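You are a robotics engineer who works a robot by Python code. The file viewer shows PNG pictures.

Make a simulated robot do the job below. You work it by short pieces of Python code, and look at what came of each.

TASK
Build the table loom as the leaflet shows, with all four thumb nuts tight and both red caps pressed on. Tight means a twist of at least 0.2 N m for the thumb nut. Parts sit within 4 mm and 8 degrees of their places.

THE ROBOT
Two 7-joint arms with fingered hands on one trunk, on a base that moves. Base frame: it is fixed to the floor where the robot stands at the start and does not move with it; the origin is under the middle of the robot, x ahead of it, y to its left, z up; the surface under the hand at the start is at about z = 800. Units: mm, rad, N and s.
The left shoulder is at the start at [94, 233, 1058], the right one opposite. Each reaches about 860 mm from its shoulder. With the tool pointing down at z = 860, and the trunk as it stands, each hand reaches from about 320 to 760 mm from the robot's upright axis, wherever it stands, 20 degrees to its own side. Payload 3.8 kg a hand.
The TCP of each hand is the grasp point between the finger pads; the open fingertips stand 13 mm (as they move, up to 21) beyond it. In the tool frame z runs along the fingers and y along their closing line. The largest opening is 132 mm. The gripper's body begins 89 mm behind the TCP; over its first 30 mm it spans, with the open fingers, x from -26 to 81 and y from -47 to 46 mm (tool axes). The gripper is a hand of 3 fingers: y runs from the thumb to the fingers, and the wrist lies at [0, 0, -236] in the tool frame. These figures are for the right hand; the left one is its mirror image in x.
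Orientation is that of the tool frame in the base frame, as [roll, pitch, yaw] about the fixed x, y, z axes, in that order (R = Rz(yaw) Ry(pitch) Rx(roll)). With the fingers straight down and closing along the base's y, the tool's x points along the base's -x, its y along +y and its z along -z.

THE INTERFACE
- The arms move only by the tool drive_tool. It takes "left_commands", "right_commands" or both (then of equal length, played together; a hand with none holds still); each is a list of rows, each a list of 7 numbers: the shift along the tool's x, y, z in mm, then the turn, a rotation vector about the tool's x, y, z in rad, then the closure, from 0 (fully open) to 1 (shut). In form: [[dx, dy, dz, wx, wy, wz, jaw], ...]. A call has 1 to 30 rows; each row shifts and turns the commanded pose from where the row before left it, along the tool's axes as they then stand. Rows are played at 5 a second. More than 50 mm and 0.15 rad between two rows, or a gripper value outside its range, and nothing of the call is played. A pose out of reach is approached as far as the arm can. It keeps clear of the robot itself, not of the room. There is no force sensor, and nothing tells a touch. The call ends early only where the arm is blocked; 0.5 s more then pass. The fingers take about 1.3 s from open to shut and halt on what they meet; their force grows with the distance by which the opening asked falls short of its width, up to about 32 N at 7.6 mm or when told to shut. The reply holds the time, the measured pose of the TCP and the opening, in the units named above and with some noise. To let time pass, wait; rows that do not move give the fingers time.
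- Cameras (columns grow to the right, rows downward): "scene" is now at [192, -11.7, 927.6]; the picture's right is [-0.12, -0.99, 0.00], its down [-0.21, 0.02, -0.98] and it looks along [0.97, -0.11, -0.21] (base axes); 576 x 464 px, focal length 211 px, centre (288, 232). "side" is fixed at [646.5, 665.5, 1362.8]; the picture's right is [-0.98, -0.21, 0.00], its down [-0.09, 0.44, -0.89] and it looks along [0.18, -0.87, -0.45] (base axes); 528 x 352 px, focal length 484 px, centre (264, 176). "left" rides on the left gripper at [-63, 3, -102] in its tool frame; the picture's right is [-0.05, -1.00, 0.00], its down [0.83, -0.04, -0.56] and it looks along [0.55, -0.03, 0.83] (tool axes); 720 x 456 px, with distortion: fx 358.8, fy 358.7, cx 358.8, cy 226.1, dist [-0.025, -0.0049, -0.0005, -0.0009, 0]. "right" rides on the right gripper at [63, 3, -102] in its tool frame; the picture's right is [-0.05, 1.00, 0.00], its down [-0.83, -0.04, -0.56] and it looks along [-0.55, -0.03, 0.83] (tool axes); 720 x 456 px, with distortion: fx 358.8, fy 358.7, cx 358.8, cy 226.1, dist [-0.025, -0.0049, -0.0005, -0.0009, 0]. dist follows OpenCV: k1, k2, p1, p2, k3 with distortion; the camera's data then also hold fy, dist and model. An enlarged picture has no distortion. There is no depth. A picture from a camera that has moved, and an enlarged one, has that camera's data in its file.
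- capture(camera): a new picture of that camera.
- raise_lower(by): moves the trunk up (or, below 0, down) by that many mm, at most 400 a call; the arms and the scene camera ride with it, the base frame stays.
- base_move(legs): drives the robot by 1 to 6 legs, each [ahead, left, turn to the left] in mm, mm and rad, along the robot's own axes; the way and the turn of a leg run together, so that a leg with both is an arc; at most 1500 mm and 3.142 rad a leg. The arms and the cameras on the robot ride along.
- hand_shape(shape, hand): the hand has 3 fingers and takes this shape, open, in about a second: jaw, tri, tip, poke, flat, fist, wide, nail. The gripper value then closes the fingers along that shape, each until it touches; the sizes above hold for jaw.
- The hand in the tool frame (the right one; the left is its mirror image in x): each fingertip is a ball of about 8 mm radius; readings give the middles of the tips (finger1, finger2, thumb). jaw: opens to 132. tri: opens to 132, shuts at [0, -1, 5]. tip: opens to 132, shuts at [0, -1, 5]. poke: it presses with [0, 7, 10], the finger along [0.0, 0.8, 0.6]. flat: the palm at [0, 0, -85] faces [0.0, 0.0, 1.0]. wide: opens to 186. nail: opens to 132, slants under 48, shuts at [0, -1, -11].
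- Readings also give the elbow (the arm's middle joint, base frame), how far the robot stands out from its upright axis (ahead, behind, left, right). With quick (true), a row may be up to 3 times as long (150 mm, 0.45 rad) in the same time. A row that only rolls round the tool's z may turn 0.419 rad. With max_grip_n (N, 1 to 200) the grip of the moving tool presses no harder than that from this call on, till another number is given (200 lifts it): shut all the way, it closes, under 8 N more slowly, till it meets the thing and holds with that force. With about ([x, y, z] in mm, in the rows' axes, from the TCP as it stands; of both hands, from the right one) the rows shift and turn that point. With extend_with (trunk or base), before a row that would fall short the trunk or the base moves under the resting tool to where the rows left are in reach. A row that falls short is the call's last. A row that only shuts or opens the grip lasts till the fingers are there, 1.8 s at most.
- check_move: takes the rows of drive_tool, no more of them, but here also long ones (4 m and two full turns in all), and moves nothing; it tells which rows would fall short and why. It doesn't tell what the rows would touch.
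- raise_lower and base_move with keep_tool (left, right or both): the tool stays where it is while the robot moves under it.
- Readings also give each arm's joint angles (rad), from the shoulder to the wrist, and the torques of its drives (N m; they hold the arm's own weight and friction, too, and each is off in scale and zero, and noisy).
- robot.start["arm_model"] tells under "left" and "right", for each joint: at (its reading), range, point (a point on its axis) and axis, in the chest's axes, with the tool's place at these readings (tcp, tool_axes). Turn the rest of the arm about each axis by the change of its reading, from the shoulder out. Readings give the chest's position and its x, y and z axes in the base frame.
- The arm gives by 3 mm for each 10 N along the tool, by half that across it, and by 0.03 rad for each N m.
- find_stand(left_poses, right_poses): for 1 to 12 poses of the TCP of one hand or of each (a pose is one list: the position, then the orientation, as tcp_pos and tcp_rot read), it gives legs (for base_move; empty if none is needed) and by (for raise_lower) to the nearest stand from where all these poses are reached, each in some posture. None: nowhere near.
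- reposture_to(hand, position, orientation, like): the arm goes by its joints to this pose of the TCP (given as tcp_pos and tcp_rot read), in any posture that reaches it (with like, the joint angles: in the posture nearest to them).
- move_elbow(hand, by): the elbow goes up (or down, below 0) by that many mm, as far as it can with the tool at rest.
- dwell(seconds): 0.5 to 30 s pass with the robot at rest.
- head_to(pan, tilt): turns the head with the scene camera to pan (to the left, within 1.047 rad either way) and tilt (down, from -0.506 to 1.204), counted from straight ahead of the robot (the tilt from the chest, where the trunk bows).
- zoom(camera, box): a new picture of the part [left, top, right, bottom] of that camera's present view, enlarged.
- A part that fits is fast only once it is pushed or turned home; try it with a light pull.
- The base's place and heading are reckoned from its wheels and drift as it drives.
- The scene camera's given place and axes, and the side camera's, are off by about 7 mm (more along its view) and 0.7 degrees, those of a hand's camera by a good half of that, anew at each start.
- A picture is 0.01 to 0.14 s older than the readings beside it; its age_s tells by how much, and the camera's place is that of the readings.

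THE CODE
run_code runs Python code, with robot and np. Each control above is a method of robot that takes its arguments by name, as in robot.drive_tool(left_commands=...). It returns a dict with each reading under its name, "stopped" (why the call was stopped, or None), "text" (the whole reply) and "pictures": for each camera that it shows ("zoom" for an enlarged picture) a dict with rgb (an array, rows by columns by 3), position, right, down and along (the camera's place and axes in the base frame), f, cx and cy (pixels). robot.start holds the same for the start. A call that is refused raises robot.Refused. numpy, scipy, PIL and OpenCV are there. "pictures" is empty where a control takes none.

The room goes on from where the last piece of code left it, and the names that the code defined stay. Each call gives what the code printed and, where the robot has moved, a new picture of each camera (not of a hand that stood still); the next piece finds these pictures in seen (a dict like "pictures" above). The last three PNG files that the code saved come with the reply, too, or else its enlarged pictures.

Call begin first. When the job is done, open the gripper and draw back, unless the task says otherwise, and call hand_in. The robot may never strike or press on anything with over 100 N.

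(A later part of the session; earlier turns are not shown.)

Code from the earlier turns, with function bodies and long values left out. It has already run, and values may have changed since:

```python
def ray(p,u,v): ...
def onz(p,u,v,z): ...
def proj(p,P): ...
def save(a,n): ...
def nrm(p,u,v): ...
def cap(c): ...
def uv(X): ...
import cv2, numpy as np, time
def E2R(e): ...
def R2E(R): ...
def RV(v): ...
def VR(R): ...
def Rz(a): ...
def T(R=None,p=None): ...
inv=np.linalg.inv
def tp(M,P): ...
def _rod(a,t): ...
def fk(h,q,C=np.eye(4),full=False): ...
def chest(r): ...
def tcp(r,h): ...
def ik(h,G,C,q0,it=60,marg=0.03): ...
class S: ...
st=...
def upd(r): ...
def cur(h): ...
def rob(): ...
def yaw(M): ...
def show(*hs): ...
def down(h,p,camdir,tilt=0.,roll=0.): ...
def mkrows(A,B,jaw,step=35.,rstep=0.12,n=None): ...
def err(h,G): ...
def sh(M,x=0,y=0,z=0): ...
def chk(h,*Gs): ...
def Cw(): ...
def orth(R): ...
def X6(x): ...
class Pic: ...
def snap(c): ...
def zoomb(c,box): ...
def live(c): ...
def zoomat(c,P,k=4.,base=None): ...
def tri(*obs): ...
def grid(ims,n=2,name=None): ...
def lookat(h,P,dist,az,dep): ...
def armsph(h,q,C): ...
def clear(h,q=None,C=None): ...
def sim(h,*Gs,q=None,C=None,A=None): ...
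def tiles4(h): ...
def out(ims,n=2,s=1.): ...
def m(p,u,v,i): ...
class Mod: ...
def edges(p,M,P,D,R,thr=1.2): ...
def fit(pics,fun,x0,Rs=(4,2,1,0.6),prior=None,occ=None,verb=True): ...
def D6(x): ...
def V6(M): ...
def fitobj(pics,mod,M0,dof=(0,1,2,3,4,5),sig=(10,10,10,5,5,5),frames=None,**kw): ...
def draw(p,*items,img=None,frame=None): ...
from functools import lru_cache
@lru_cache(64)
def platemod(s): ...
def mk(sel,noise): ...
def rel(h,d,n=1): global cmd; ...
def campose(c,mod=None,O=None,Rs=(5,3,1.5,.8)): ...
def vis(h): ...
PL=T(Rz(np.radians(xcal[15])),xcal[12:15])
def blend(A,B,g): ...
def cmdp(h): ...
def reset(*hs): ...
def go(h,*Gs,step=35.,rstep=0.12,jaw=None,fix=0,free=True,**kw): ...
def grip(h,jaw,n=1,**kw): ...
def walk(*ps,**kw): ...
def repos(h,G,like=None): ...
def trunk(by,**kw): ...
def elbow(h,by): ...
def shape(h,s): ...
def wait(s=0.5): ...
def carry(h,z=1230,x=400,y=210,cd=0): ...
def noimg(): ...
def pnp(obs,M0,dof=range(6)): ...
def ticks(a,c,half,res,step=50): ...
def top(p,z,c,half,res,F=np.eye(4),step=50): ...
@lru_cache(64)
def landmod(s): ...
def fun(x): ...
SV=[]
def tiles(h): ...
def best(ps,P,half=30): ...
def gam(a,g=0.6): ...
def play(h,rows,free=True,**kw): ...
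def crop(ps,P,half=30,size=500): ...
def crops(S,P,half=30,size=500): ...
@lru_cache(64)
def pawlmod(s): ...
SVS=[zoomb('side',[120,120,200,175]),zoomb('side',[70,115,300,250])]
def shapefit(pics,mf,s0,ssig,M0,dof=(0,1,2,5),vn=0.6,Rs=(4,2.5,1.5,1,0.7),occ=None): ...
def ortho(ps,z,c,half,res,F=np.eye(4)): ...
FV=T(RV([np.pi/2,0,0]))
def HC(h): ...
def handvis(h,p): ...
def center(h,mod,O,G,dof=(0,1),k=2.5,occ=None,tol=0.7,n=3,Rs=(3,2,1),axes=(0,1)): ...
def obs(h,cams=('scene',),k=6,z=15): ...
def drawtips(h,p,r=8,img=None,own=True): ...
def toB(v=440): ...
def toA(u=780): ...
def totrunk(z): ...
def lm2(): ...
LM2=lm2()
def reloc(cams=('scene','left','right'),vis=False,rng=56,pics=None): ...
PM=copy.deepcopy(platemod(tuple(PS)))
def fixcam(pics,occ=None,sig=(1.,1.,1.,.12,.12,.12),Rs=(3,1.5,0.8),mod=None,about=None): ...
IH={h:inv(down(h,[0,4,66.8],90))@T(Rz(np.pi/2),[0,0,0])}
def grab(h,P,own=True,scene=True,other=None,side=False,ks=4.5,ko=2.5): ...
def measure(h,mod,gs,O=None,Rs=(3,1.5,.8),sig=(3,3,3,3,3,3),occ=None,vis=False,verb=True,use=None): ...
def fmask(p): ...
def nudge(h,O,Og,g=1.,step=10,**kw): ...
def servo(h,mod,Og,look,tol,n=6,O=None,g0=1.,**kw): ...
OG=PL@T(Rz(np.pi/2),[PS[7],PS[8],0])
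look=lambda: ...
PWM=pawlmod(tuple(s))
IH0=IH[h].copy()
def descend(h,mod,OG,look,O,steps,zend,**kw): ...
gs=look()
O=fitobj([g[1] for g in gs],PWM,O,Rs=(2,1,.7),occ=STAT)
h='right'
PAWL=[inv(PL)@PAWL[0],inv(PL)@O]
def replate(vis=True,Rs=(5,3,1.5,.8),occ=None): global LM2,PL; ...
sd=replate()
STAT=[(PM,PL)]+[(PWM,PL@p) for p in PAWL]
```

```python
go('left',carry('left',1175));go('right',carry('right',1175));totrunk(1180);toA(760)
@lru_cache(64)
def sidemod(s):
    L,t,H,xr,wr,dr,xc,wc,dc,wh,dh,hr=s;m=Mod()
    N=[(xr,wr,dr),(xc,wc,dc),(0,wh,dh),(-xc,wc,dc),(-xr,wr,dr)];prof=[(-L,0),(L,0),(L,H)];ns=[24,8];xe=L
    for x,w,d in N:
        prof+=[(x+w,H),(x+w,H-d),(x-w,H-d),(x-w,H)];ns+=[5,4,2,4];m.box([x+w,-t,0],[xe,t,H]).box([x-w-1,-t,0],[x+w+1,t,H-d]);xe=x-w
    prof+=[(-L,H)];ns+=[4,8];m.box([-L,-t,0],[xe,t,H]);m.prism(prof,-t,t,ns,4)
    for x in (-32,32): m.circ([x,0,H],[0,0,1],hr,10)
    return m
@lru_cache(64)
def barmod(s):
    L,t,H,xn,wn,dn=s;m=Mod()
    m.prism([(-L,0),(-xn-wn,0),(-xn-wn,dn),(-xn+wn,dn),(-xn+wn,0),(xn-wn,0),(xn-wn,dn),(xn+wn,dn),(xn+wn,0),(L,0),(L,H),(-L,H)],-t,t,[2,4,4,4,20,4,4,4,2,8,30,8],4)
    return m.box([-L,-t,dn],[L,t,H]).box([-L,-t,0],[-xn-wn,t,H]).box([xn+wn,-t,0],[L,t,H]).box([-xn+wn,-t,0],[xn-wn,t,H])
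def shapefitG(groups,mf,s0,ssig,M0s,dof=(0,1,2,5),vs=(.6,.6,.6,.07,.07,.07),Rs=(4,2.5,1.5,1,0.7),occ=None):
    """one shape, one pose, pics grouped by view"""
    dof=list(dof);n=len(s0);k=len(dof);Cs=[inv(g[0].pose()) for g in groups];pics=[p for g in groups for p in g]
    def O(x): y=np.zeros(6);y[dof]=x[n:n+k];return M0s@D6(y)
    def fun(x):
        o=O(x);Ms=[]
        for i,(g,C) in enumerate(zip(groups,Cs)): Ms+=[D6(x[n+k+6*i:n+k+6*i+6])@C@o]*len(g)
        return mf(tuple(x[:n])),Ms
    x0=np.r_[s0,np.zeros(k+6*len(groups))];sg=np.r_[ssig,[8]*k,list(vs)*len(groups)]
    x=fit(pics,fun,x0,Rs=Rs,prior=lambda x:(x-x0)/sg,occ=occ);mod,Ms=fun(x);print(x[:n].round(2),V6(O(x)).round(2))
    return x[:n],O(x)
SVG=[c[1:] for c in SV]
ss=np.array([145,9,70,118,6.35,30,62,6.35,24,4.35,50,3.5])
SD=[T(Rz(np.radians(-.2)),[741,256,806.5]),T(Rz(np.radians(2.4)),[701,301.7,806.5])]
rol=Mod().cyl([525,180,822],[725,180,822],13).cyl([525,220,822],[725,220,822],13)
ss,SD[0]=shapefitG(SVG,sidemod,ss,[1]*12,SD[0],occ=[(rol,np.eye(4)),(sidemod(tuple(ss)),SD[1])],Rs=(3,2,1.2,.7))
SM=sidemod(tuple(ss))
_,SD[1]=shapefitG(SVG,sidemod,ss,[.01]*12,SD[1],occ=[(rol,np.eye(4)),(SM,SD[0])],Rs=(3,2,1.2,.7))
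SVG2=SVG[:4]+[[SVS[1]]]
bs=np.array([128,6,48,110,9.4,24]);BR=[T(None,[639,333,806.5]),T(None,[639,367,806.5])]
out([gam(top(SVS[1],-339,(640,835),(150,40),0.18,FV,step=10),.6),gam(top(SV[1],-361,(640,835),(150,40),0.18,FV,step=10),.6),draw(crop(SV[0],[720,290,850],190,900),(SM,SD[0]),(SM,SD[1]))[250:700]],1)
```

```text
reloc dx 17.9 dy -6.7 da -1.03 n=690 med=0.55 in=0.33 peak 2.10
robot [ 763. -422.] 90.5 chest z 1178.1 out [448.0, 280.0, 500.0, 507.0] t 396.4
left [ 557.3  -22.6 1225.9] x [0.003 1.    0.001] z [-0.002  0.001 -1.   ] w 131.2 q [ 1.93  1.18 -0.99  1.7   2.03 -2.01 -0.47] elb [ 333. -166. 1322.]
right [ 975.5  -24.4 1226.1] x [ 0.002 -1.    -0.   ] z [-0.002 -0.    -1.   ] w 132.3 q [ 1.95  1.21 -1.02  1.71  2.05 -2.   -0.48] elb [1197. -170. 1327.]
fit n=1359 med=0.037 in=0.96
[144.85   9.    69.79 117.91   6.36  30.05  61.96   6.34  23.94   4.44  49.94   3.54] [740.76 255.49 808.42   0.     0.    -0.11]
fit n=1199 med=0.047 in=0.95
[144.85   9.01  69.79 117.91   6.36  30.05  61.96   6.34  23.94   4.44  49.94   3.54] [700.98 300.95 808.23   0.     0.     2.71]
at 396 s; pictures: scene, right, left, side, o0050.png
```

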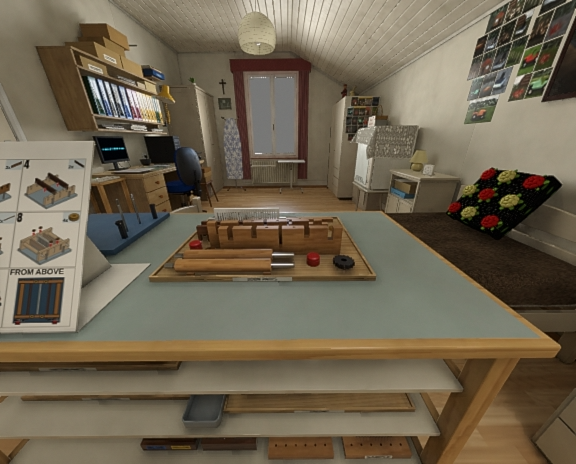

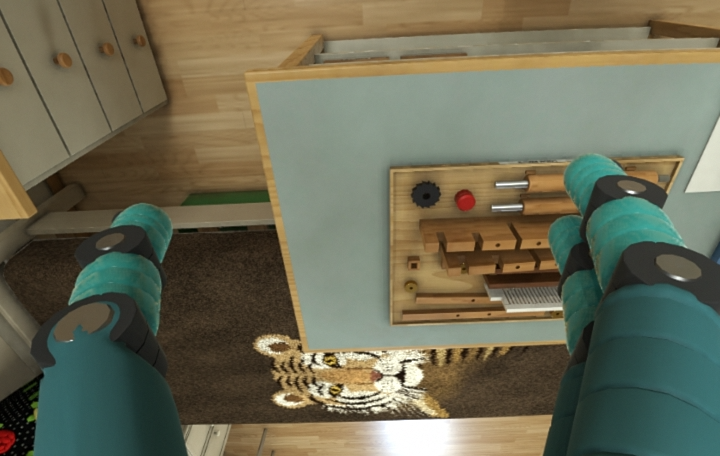

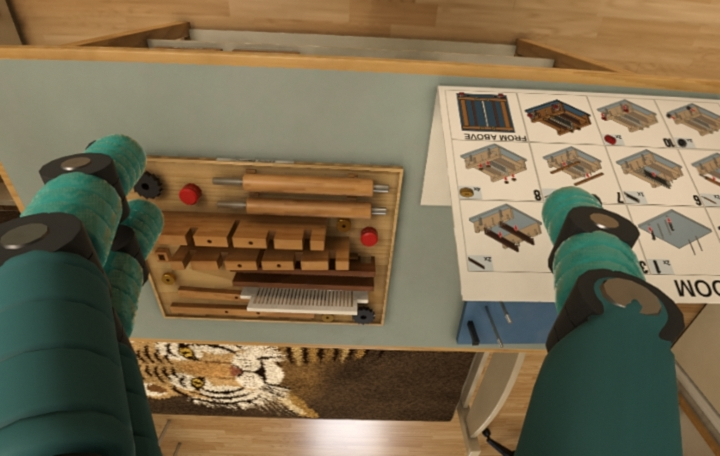

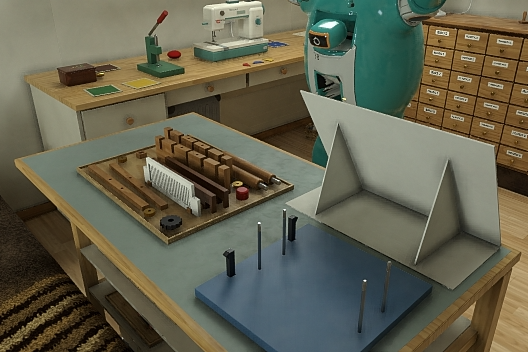

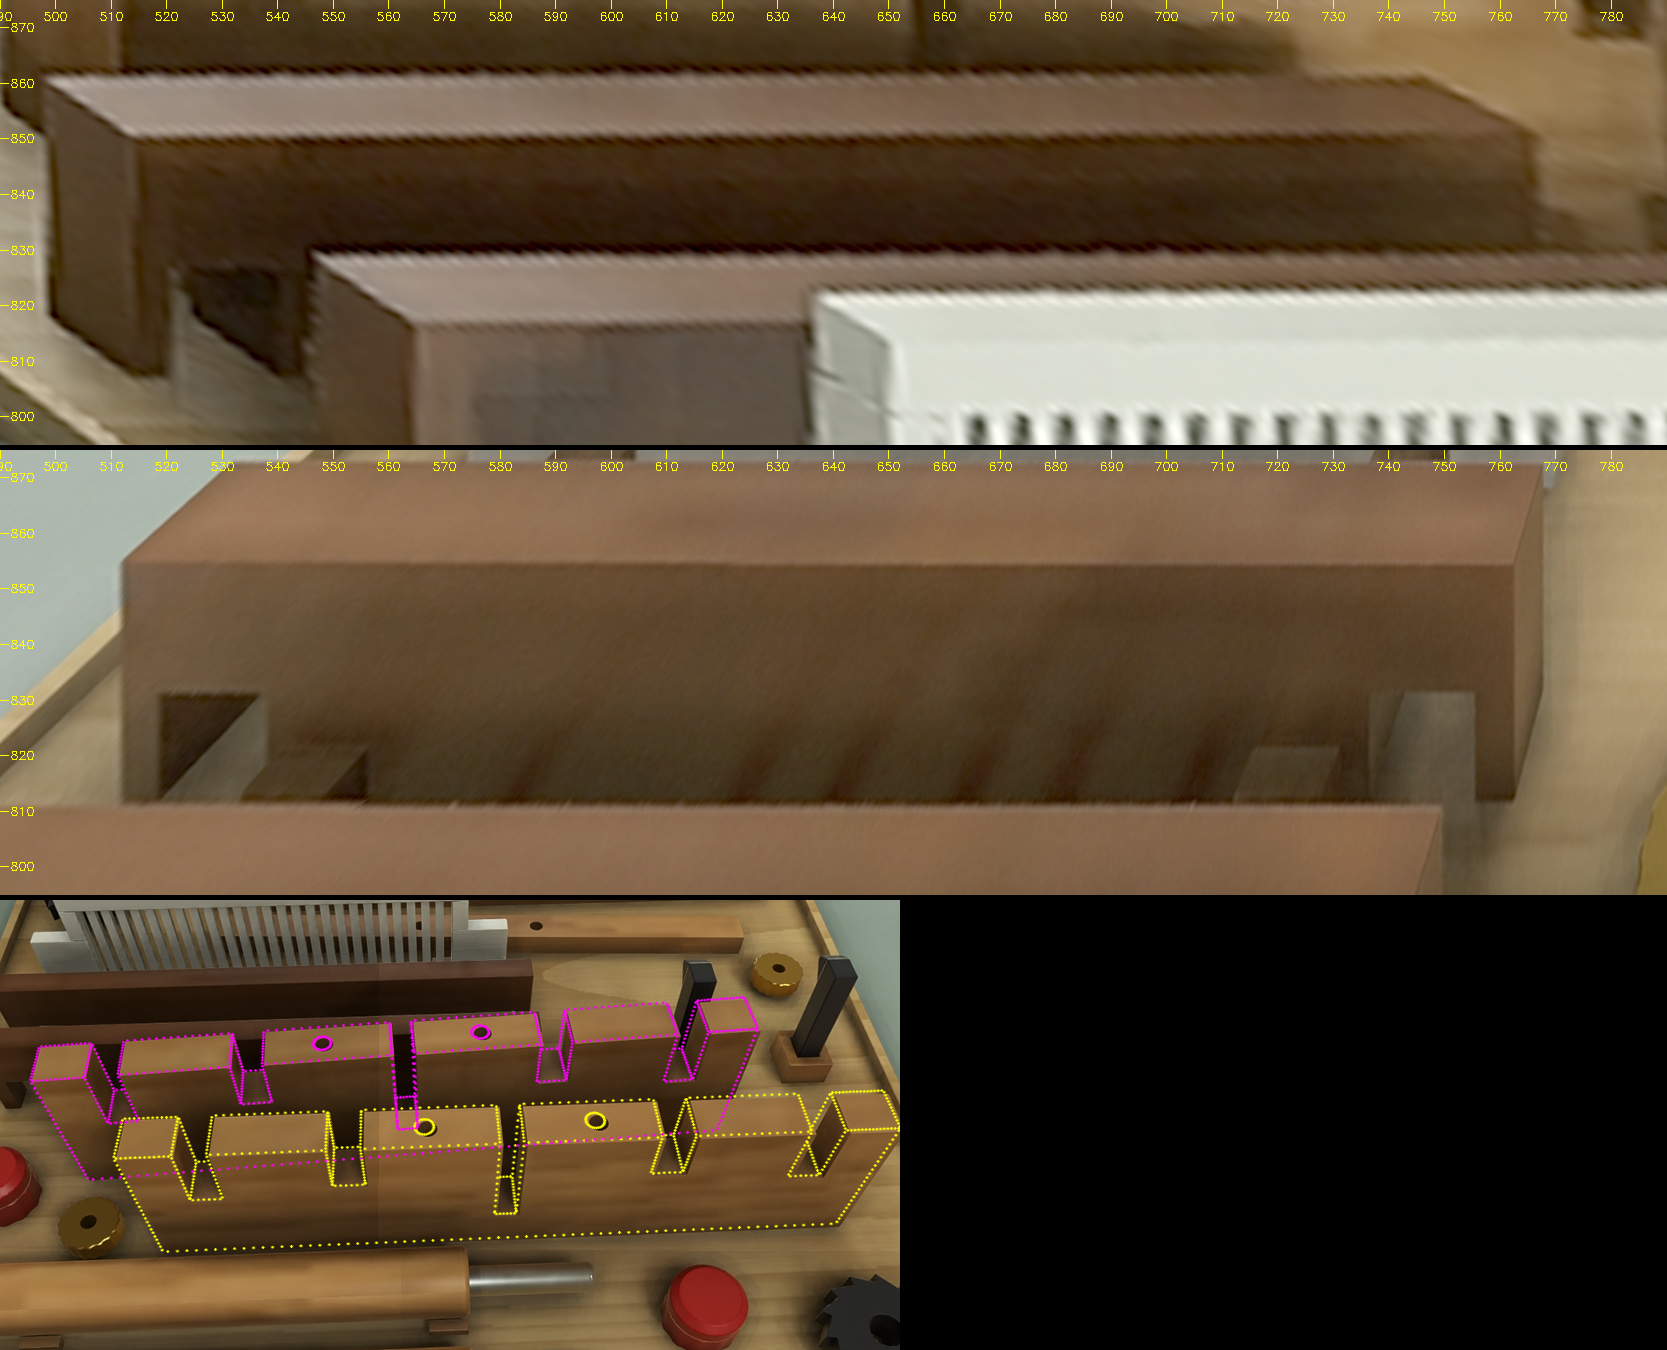

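```python
SM=sidemod((145,9,70,118,6.38,30,62,6.38,24,4.42,50,3.53))
I4=np.eye(4)
@lru_cache(64)
def hedmod(s):
    L,t,H,L2,H2=s;m=Mod()
    m.prism([(-L,0),(L,0),(L,H2),(L2,H2),(L2,H),(-L2,H),(-L2,H2),(-L,H2)],-t,t,[20,8,4,6,30,6,4,8],3)
    return m.box([-L,-t,0],[L,t,H2]).box([-L2,-t,0],[L2,t,H])
@lru_cache(64)
def rollmod(s):
    L,R,r,a,b=s;m=Mod()
    m.cyl([-L,0,0],[L,0,0],R,24).cyl([L,0,0],[a,0,0],r,10).cyl([-b,0,0],[-L,0,0],r,5)
    for x,q in ((L,R),(-L,R),(a,r-.6),(-b,r-.6),(L,r),(-L,r)): m.circ([x,0,0],[1,0,0],q,16)
    return m
@lru_cache(64)
def railmod(s):
    L,t,H,hr=s;m=Mod();m.prism([(-L,0),(L,0),(L,H),(-L,H)],-t,t,[30,3,30,3],5)
    for x in (-32,32): m.circ([x,0,H],[0,0,1],hr,14)
    return m.box([-L,-t,0],[L,t,H])
bs=np.array([126,6,44,110,9.4,20]);BR=[T(None,[638.5,333,808.3]),T(None,[638.5,367,808.3])];hs=np.array([118,4,72,99,42]);HD=T(None,[638.5,400,808.3])
oc=lambda *k:[o for n,o in dict(s0=(SM,SD[0]),s1=(SM,SD[1]),b0=(barmod(tuple(bs)),BR[0]),b1=(barmod(tuple(bs)),BR[1]),h=(hedmod(tuple(hs)),HD)).items() if n not in k]
bs,BR[1]=shapefitG(SVG2,barmod,bs,[1]*6,BR[1],occ=oc('b1'),Rs=(3,2,1.2,.7))
_,BR[0]=shapefitG(SVG2,barmod,bs,[.01]*6,BR[0],occ=oc('b0'),Rs=(3,2,1.2,.7))
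hs,HD=shapefitG(SVG2,hedmod,hs,[1.5]*5,HD,occ=oc('h'),Rs=(3,2,1.2,.7))
rs=np.array([100,14,6,150,124]);RL=[T(None,[624,181,822.5]),T(None,[624,221,822.5])]
rs,RL[0]=shapefitG(SVG[:4],rollmod,rs,[3,1,1,5,5],RL[0],occ=oc(),Rs=(5,3,2,1.2,.7))
_,RL[1]=shapefitG(SVG[:4],rollmod,rs,[.01]*5,RL[1],occ=oc()+[(rollmod(tuple(rs)),RL[0])],Rs=(5,3,2,1.2,.7))
ts=np.array([145,9,12,3.5]);RA=[T(None,[766,477,808.3]),T(Rz(np.radians(-2.7)),[740,436.5,808.3])]
ts,RA[0]=shapefitG(SVG2,railmod,ts,[1,1,2,.5],RA[0],occ=oc(),Rs=(3,2,1.2,.7))
_,RA[1]=shapefitG(SVG2,railmod,ts,[.01]*4,RA[1],occ=oc(),Rs=(3,2,1.2,.7))
BM=barmod(tuple(bs));HM=hedmod(tuple(hs));RM=rollmod(tuple(rs));TM=railmod(tuple(ts))
items=[(BM,BR[0]),(BM,BR[1]),(HM,HD),(RM,RL[0]),(RM,RL[1]),(TM,RA[0]),(TM,RA[1])]
out([draw(crop(SV[1],[700,330,830],230,1400),*items)[150:1250]],1)
walk((760,-303,90));totrunk(1130);reloc(rng=16);show()
```

```text
fit n=907 med=0.091 in=0.84
[126.47   5.86  43.45 110.51   8.96  19.62] [635.63 368.28 809.31   0.     0.    -0.16]
fit n=911 med=0.093 in=0.79
[126.47   5.87  43.45 110.51   8.96  19.62] [636.2  333.52 809.68   0.     0.    -0.12]
fit n=1028 med=0.059 in=0.90
[117.85   3.98  70.88  97.95  40.95] [635.78 402.12 809.76   0.     0.    -0.19]
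fit n=451 med=0.061 in=0.84
[ 99.45  14.05   5.96 148.41 123.99] [623.46 179.26 822.79   0.     0.    -0.11]
fit n=385 med=0.077 in=0.84
[ 99.45  14.04   5.96 148.41 123.99] [623.51 221.26 822.5    0.     0.    -0.15]
fit n=805 med=0.039 in=0.94
[144.67   9.02  11.87   3.44] [767.32 475.95 808.85   0.     0.    -0.18]
fit n=585 med=0.050 in=0.89
[144.67   9.02  11.87   3.44] [741.47 435.94 808.86   0.     0.    -2.87]
reloc dx -0.4 dy -0.6 da 0.02 n=577 med=1.10 in=0.15 peak 1.32
robot [ 760. -304.] 89.9 chest z 1130.9 out [446.0, 280.0, 511.0, 519.0] t 399.5
left [ 560.6   94.3 1178. ] x [0.013 1.    0.006] z [ 0.002  0.006 -1.   ] w 131.2 q [ 2.15  1.28 -1.    1.82  2.11 -2.01 -0.38] elb [ 325.  -22. 1273.]
right [ 978.8   90.  1180.3] x [-0.01  -1.    -0.006] z [-0.001  0.006 -1.   ] w 132.3 q [ 2.15  1.31 -1.    1.83  2.12 -2.01 -0.39] elb [1209.  -34. 1276.]
at 399 s; pictures: scene, right, left, side, o0051.png
```

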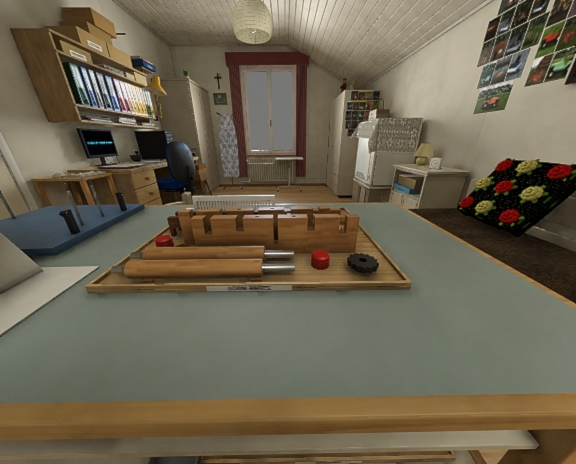

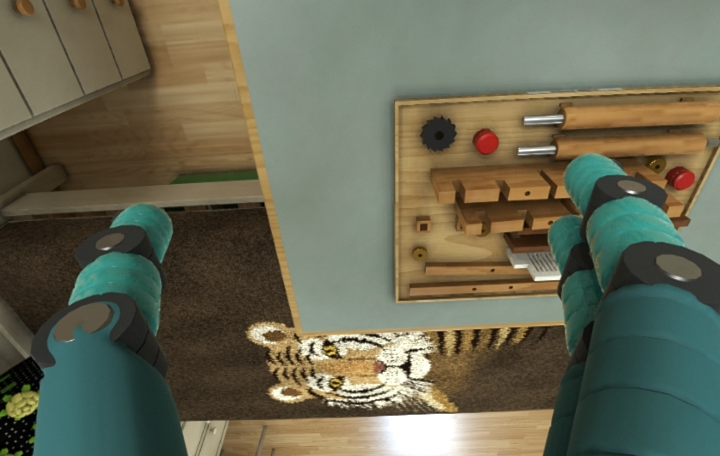

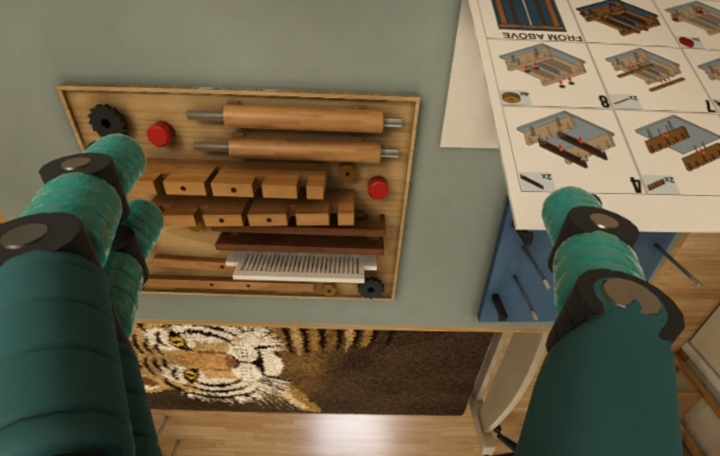

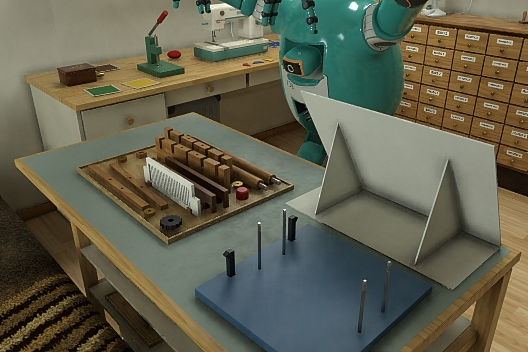

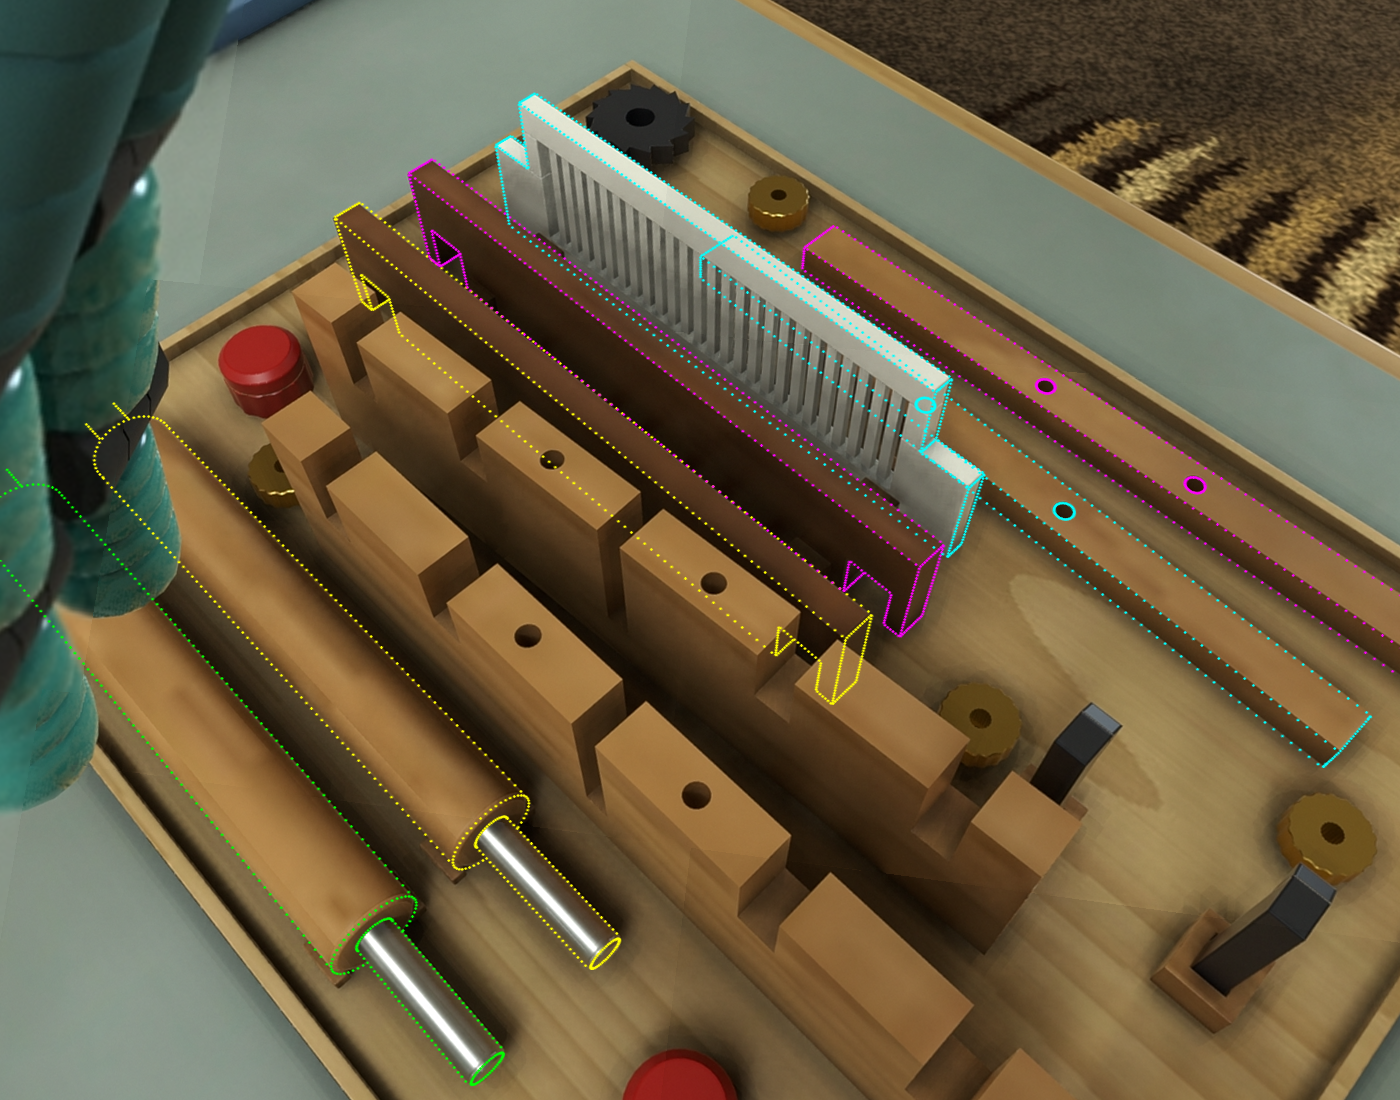

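```python
def locate(h,mod,O,P=None,dof=(0,1,5),occ=None,Rs=(4,2.5,1.5,.8),k=2.2):
    P=O[:3,3] if P is None else P
    ps=[snap(h),zoomat(h,P,k)];M=fitobj(ps,mod,O,dof=dof,Rs=Rs,occ=occ,verb=False);print('locate',V6(inv(O)@M).round(2),'n=%d med=%.2f in=%.2f'%st.q)
    return M,ps
def gpose(h,O,z,flip=False,dx=0,dy=0,tilt=0):
    return down(h,tp(O,[dx,dy,z]),np.degrees(yaw(O))+(180 if flip else 0),tilt)
h='right'
G=gpose(h,SD[0],70-9+5);print(sim(h,down(h,[850,200,1050],45),sh(G,z=70),G))
go(h,down(h,[850,200,1050],45),sh(G,z=60),fix=1);wait()
M,ps=locate(h,SM,SD[0],P=tp(SD[0],[0,0,70]),occ=[(SM,SD[1])])
G=gpose(h,M,66);grip(h,0.8,max_grip_n=200)
go(h,sh(G,z=22,y=-1),step=15)
im=center(h,SM,M,sh(G,z=22,y=-.7),occ=[(SM,SD[1])],axes=(0,1,2),tol=0.9,k=1.5)
go(h,sh(cmdp(h),z=-22),step=6,free=False);wait();print(err(h,G),st.r['right_fingertips'])
out([draw(ps[0],(SM,M)),im,zoomat('side',G[:3,3],6),zoomat(h,G[:3,3],2)])
```

```text
[(np.float64(0.0), 329, array([ 2.07,  0.89, -1.27,  1.55,  1.84, -1.71,  0.35])), (np.float64(0.1), 202, array([ 2.02,  0.48, -1.42,  1.1 ,  1.75, -1.54,  1.05])), (np.float64(0.0), 215, array([ 1.92,  0.44, -1.47,  1.1 ,  1.68, -1.43,  1.05]))]
locate [1.73 1.   0.   0.   0.   0.01] n=165 med=0.10 in=0.90
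  off [ 1.72 -0.34 -1.51] n=70 med=0.13 in=0.83
  off [ 0.42 -1.34 -0.17] n=74 med=0.12 in=0.76
  off [-1.33  0.67  1.98] n=70 med=0.04 in=1.00
[-0.96  0.03  0.68 -0.03 -0.17  0.04] [[11.7, 20.6, 5.0], [-12.0, 20.9, 4.5], [0.6, -21.6, 3.3]]
at 412 s; pictures: scene, right, side, o0052.png
```

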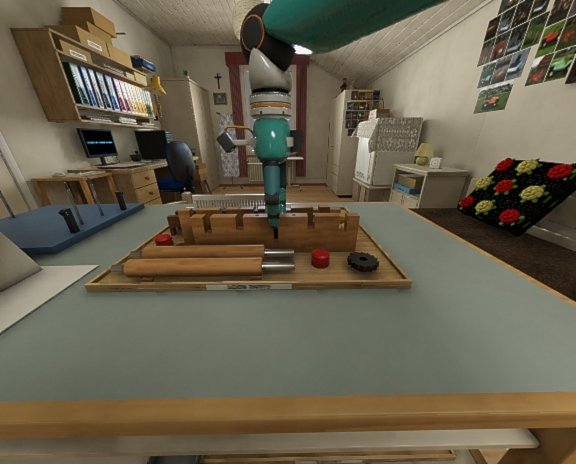

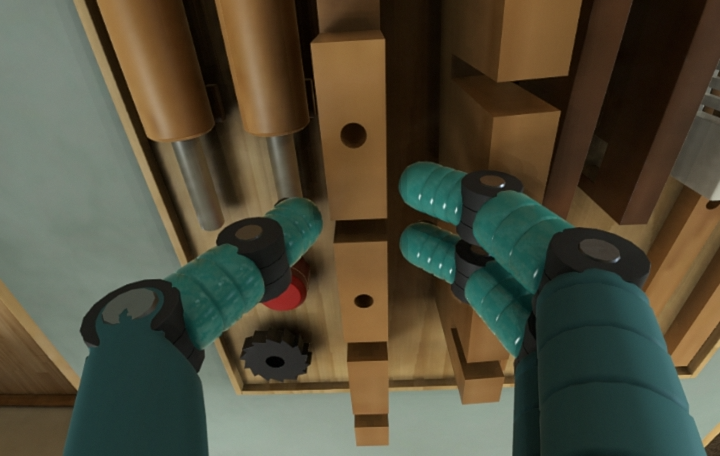

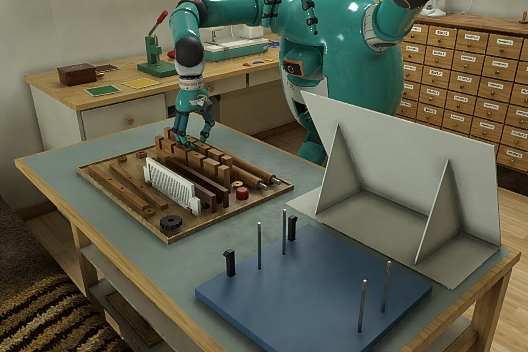

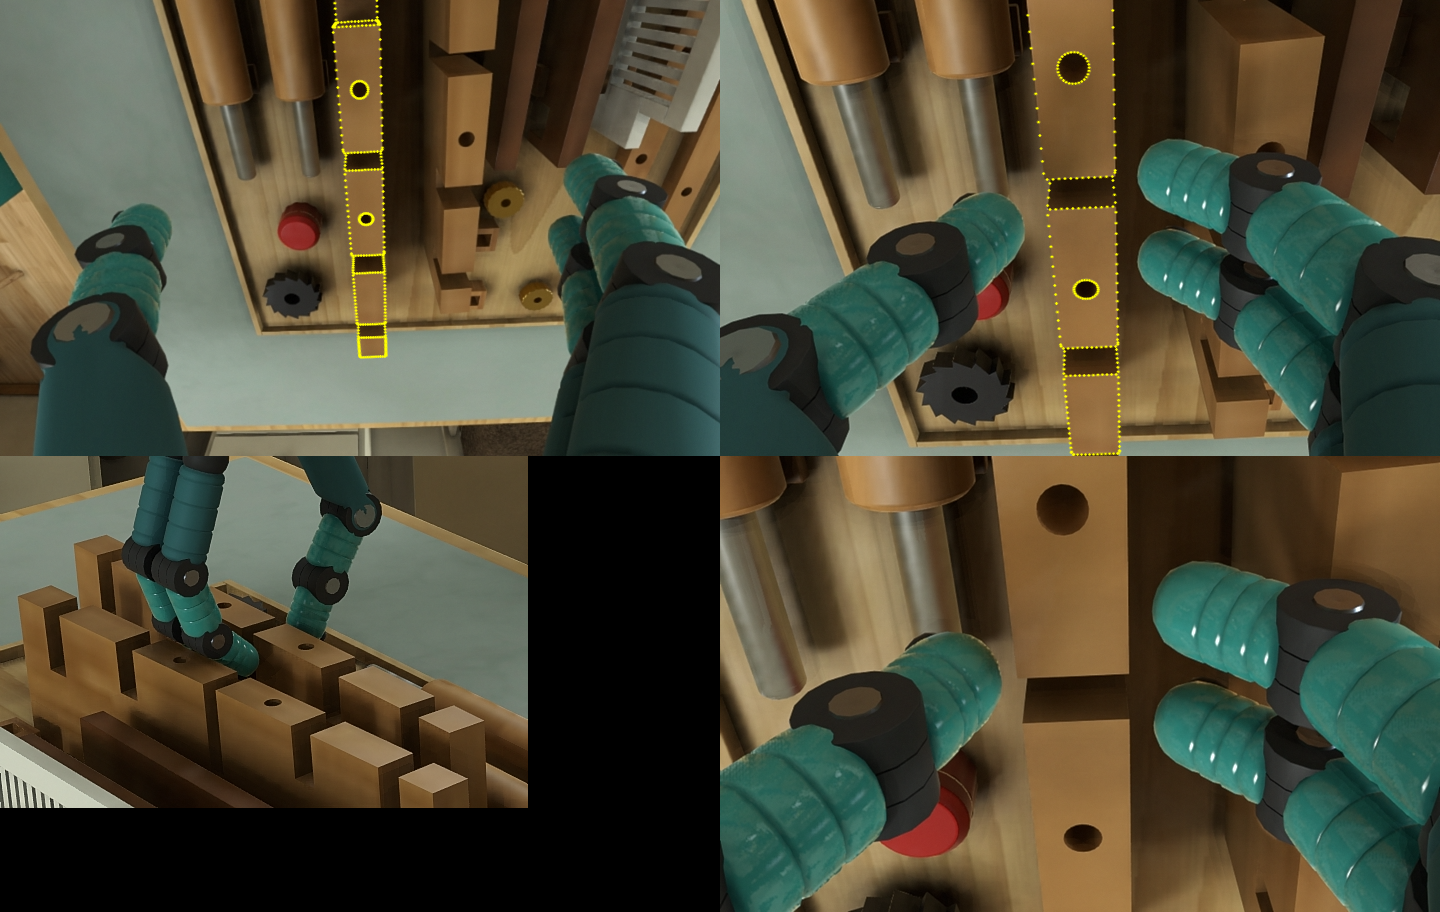

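```python
h='right'
G=gpose(h,M,64.5)
im=center(h,SM,M,G,dof=(0,1,2),occ=[(SM,SD[1])],axes=(0,1,2),tol=0.9,k=1.3,n=3)
print(grip(h,1.0),st.r['right_fingertips']);wait();print(st.r['right_fingertips'],err(h,G))
IH[h]=inv(G)@M
go(h,sh(cmdp(h),z=12),step=4,free=False);go(h,sh(cmdp(h),z=85),step=15);wait()
def inhand(h,mod,k=1.3,Rs=(3,1.5,.8),sig=(3,3,3,3,3,3),extra=(),P=None):
    ps=[snap(h),zoomat(h,tp(cur(h),[0,0,15]) if P is None else P,k)];H=handvis(h,ps[0]);O=fitobj(ps[1:]+list(extra),mod,H@IH[h],Rs=Rs,sig=sig,verb=False)
    print('inhand',V6(inv(IH[h])@inv(H)@O).round(2),'n=%d med=%.2f in=%.2f'%st.q);IH[h]=inv(H)@O;return draw(ps[1],(mod,O))
im2=inhand(h,SM);print(st.r['right_fingertips'],st.r['right_gripper_width'])
out([im,im2])
```

```text
off [-0.9   0.55  2.76] n=68 med=0.03 in=1.00
  off [-0.74 -0.83  1.69] n=69 med=0.06 in=0.97
  off [-0.67 -0.9   1.56] n=68 med=0.06 in=0.94
12.3 [[12.2, 7.7, 2.2], [-11.5, 8.9, 1.8], [-0.4, -10.5, 2.9]]
[[12.2, 7.7, 2.2], [-11.8, 9.1, 3.5], [-0.4, -10.5, 2.9]] [ 2.19 -0.39 -2.22 -0.26 -0.06  0.1 ]
inhand [-1.09  0.6   2.72  0.71  0.38 -0.01] n=33 med=0.21 in=0.67
[[12.5, 7.6, 3.1], [-11.8, 9.1, 3.5], [-0.4, -10.5, 2.9]] 11.3
at 420 s; pictures: scene, right, side, o0053.png
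```

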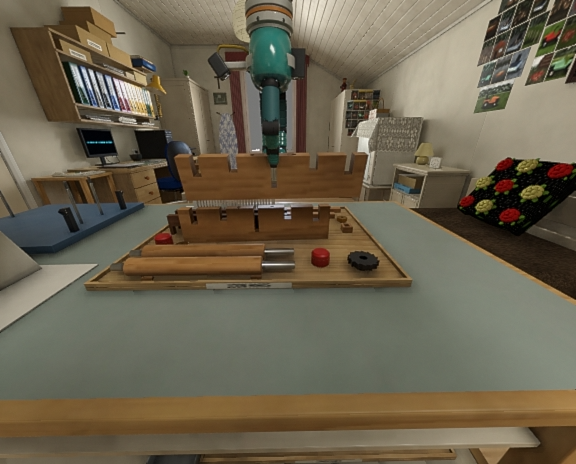

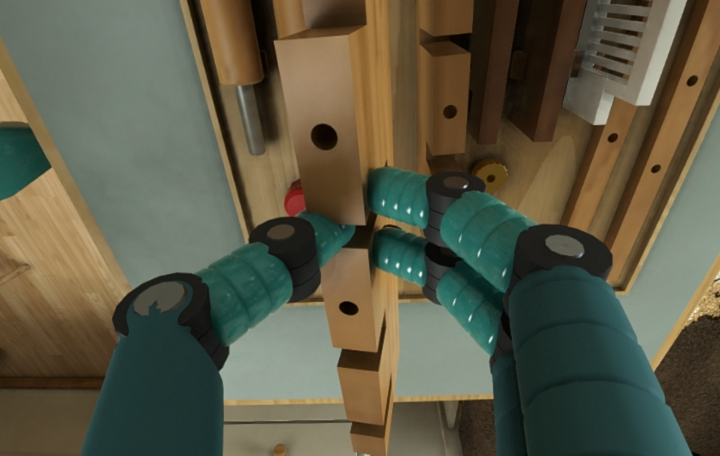

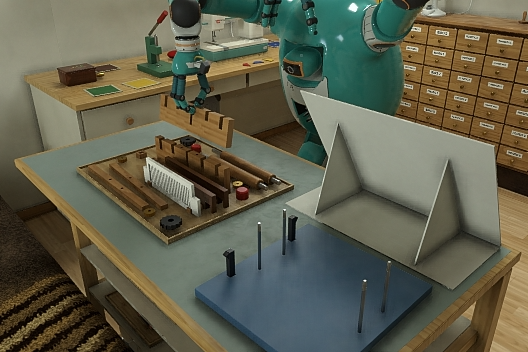

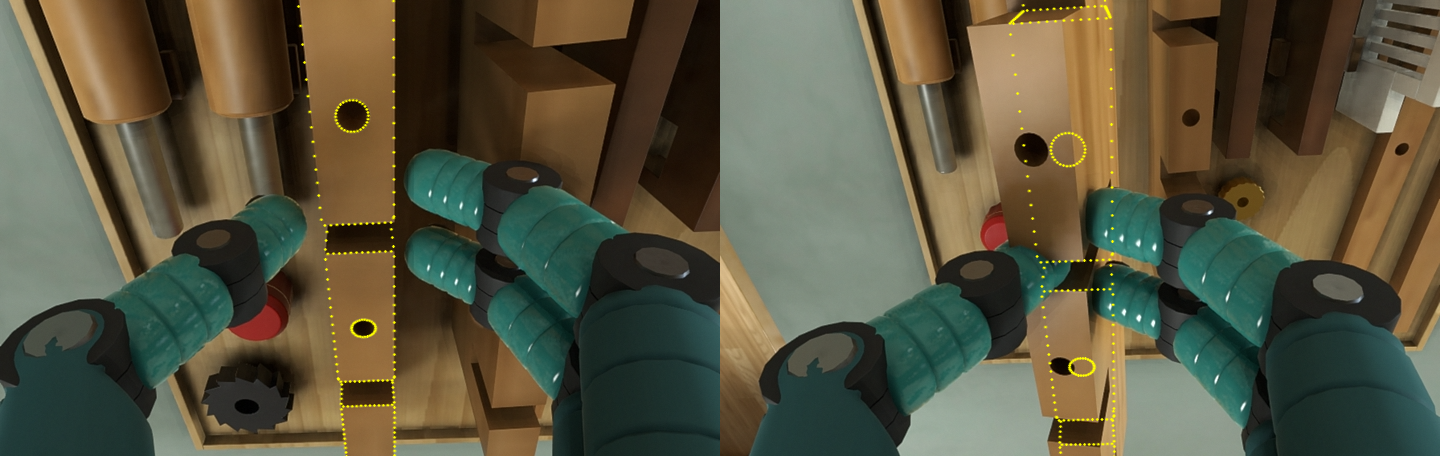

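```python
h='right'
p=snap(h);H=handvis(h,p)
O=pnp([(p,[-32,0,70],323,137),(p,[32,0,70],348,308),(p,[-55.62,-9,70],275,41),(p,[-55.62,9,70],348,32),(p,[-4.42,9,70],365,224),(p,[55.62,-9,70],332,347),(p,[55.62,9,70],372,351),(p,[111.62,-9,70],347,422)],H@IH[h])
IH[h]=inv(H)@O
sc=zoomat('scene',O[:3,3]+[0,0,35],2.4);sd=zoomat('side',O[:3,3]+[0,0,35],4)
O=fitobj([p,zoomat(h,tp(cur(h),[0,0,15]),1.3),sc,sd],SM,O,Rs=(5,3,2,1.2));IH[h]=inv(H)@O;print(V6(inv(M)@O),IH[h])
out([draw(q,(SM,O)) for q in (p,sc,sd)]+[zoomat('scene',cur(h)[:3,3],6)])
```

```text
pnp rms px 1.09
fit n=629 med=0.136 in=0.71
[ 2.293  5.399 98.194 10.687  0.134  1.894] [[-0.999  0.032 -0.005 -1.046]
 [ 0.032  0.981 -0.191  6.547]
 [-0.001 -0.191 -0.982 60.537]
 [ 0.     0.     0.     1.   ]]
at 420 s; pictures: o0054.png
```

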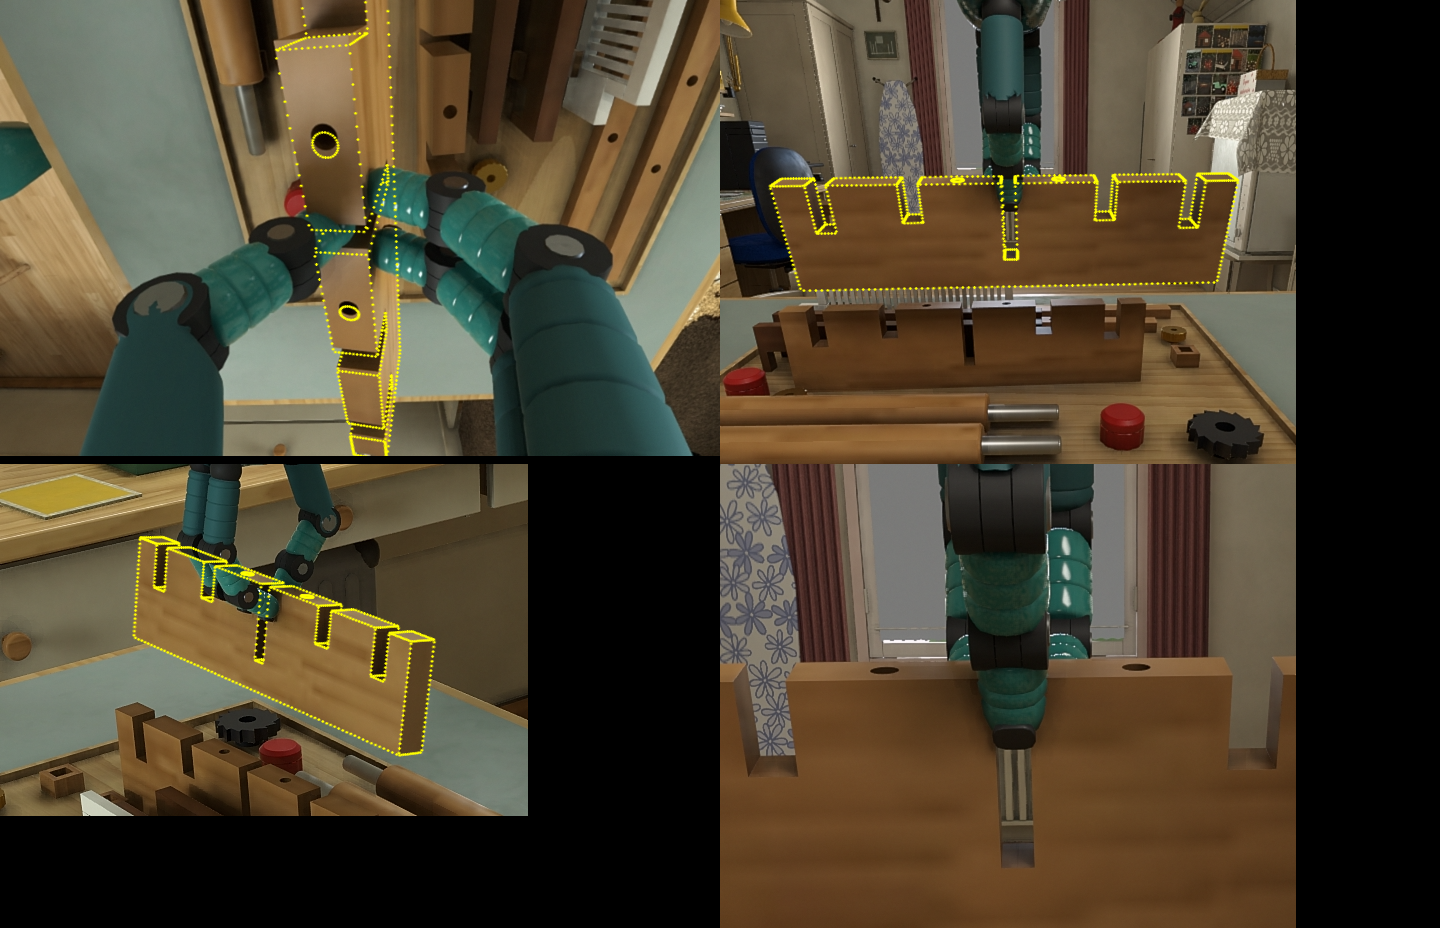

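```python
go('right',down('right',[900,200,1040],0),carry('right',1150,420,260,-90));print(st.r['right_fingertips'],st.r['right_joint angles'])
h='left'
G=gpose(h,SD[1],70-12+5,flip=True,dx=-22);print(sim(h,down(h,[640,200,1050],135),sh(G,z=70),G))
go(h,down(h,[640,200,1050],135),sh(G,z=60),fix=1);wait();print(clear(h))
M,ps=locate(h,SM,SD[1],P=tp(SD[1],[0,0,70]),dof=(0,1,2,5))
G=gpose(h,M,63,flip=True,dx=-22);grip(h,0.78,max_grip_n=200)
go(h,sh(G,z=22),step=15);go(h,G,step=8)
im=center(h,SM,M,G,dof=(0,1,2),axes=(0,1,2),tol=1.0,k=1.3)
print(grip(h,1.0),st.r['left_fingertips']);wait();print(st.r['left_fingertips'],err(h,G))
IH[h]=inv(G)@M
go(h,sh(cmdp(h),z=12),step=4,free=False);go(h,sh(cmdp(h),z=85),step=15);wait()
im2=inhand(h,SM);print(st.r['left_fingertips'],st.r['left_gripper_width'])
out([draw(ps[0],(SM,M)),im,im2])
```

```text
[[11.9, 8.4, 3.8], [-11.9, 9.6, 3.1], [0.1, -11.2, 2.0]] [2.274, 1.445, -1.318, 1.812, 2.087, -1.869, 0.948]
[(np.float64(0.1), 96, array([ 2.05,  1.  , -1.25,  1.61,  1.85, -1.73,  0.32])), (np.float64(0.1), 70, array([ 1.95,  0.69, -1.4 ,  1.11,  1.72, -1.55,  0.89])), (np.float64(0.0), 40, array([ 1.85,  0.66, -1.44,  1.11,  1.67, -1.44,  0.9 ]))]
72.69748676781194
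locate [ 0.77 -0.64 -0.38  0.    0.    0.01] n=147 med=0.07 in=0.98
  off [-0.58 -6.01 -0.71] n=32 med=0.06 in=0.78
  off [ 0.03  2.48 -5.98] n=21 med=0.34 in=0.48
  off [ 1.16 -0.45  2.89] n=17 med=0.39 in=0.24
8.2 [[-11.6, 18.1, 7.5], [11.9, -1.9, -0.7], [-0.1, -9.3, 2.2]]
[[-11.6, 18.1, 7.5], [12.6, -1.3, -1.2], [-0.1, -9.3, 2.2]] [ 2.56  1.66  4.95 -0.04  0.11 -0.02]
inhand [-0.26 -0.85 -0.39 -0.06 -0.58  0.94] n=20 med=0.25 in=0.55
[[-11.6, 18.1, 7.5], [12.2, -0.9, 0.1], [-0.1, -9.3, 2.2]] 6.8
at 439 s; pictures: scene, right, left, side, o0055.png
```

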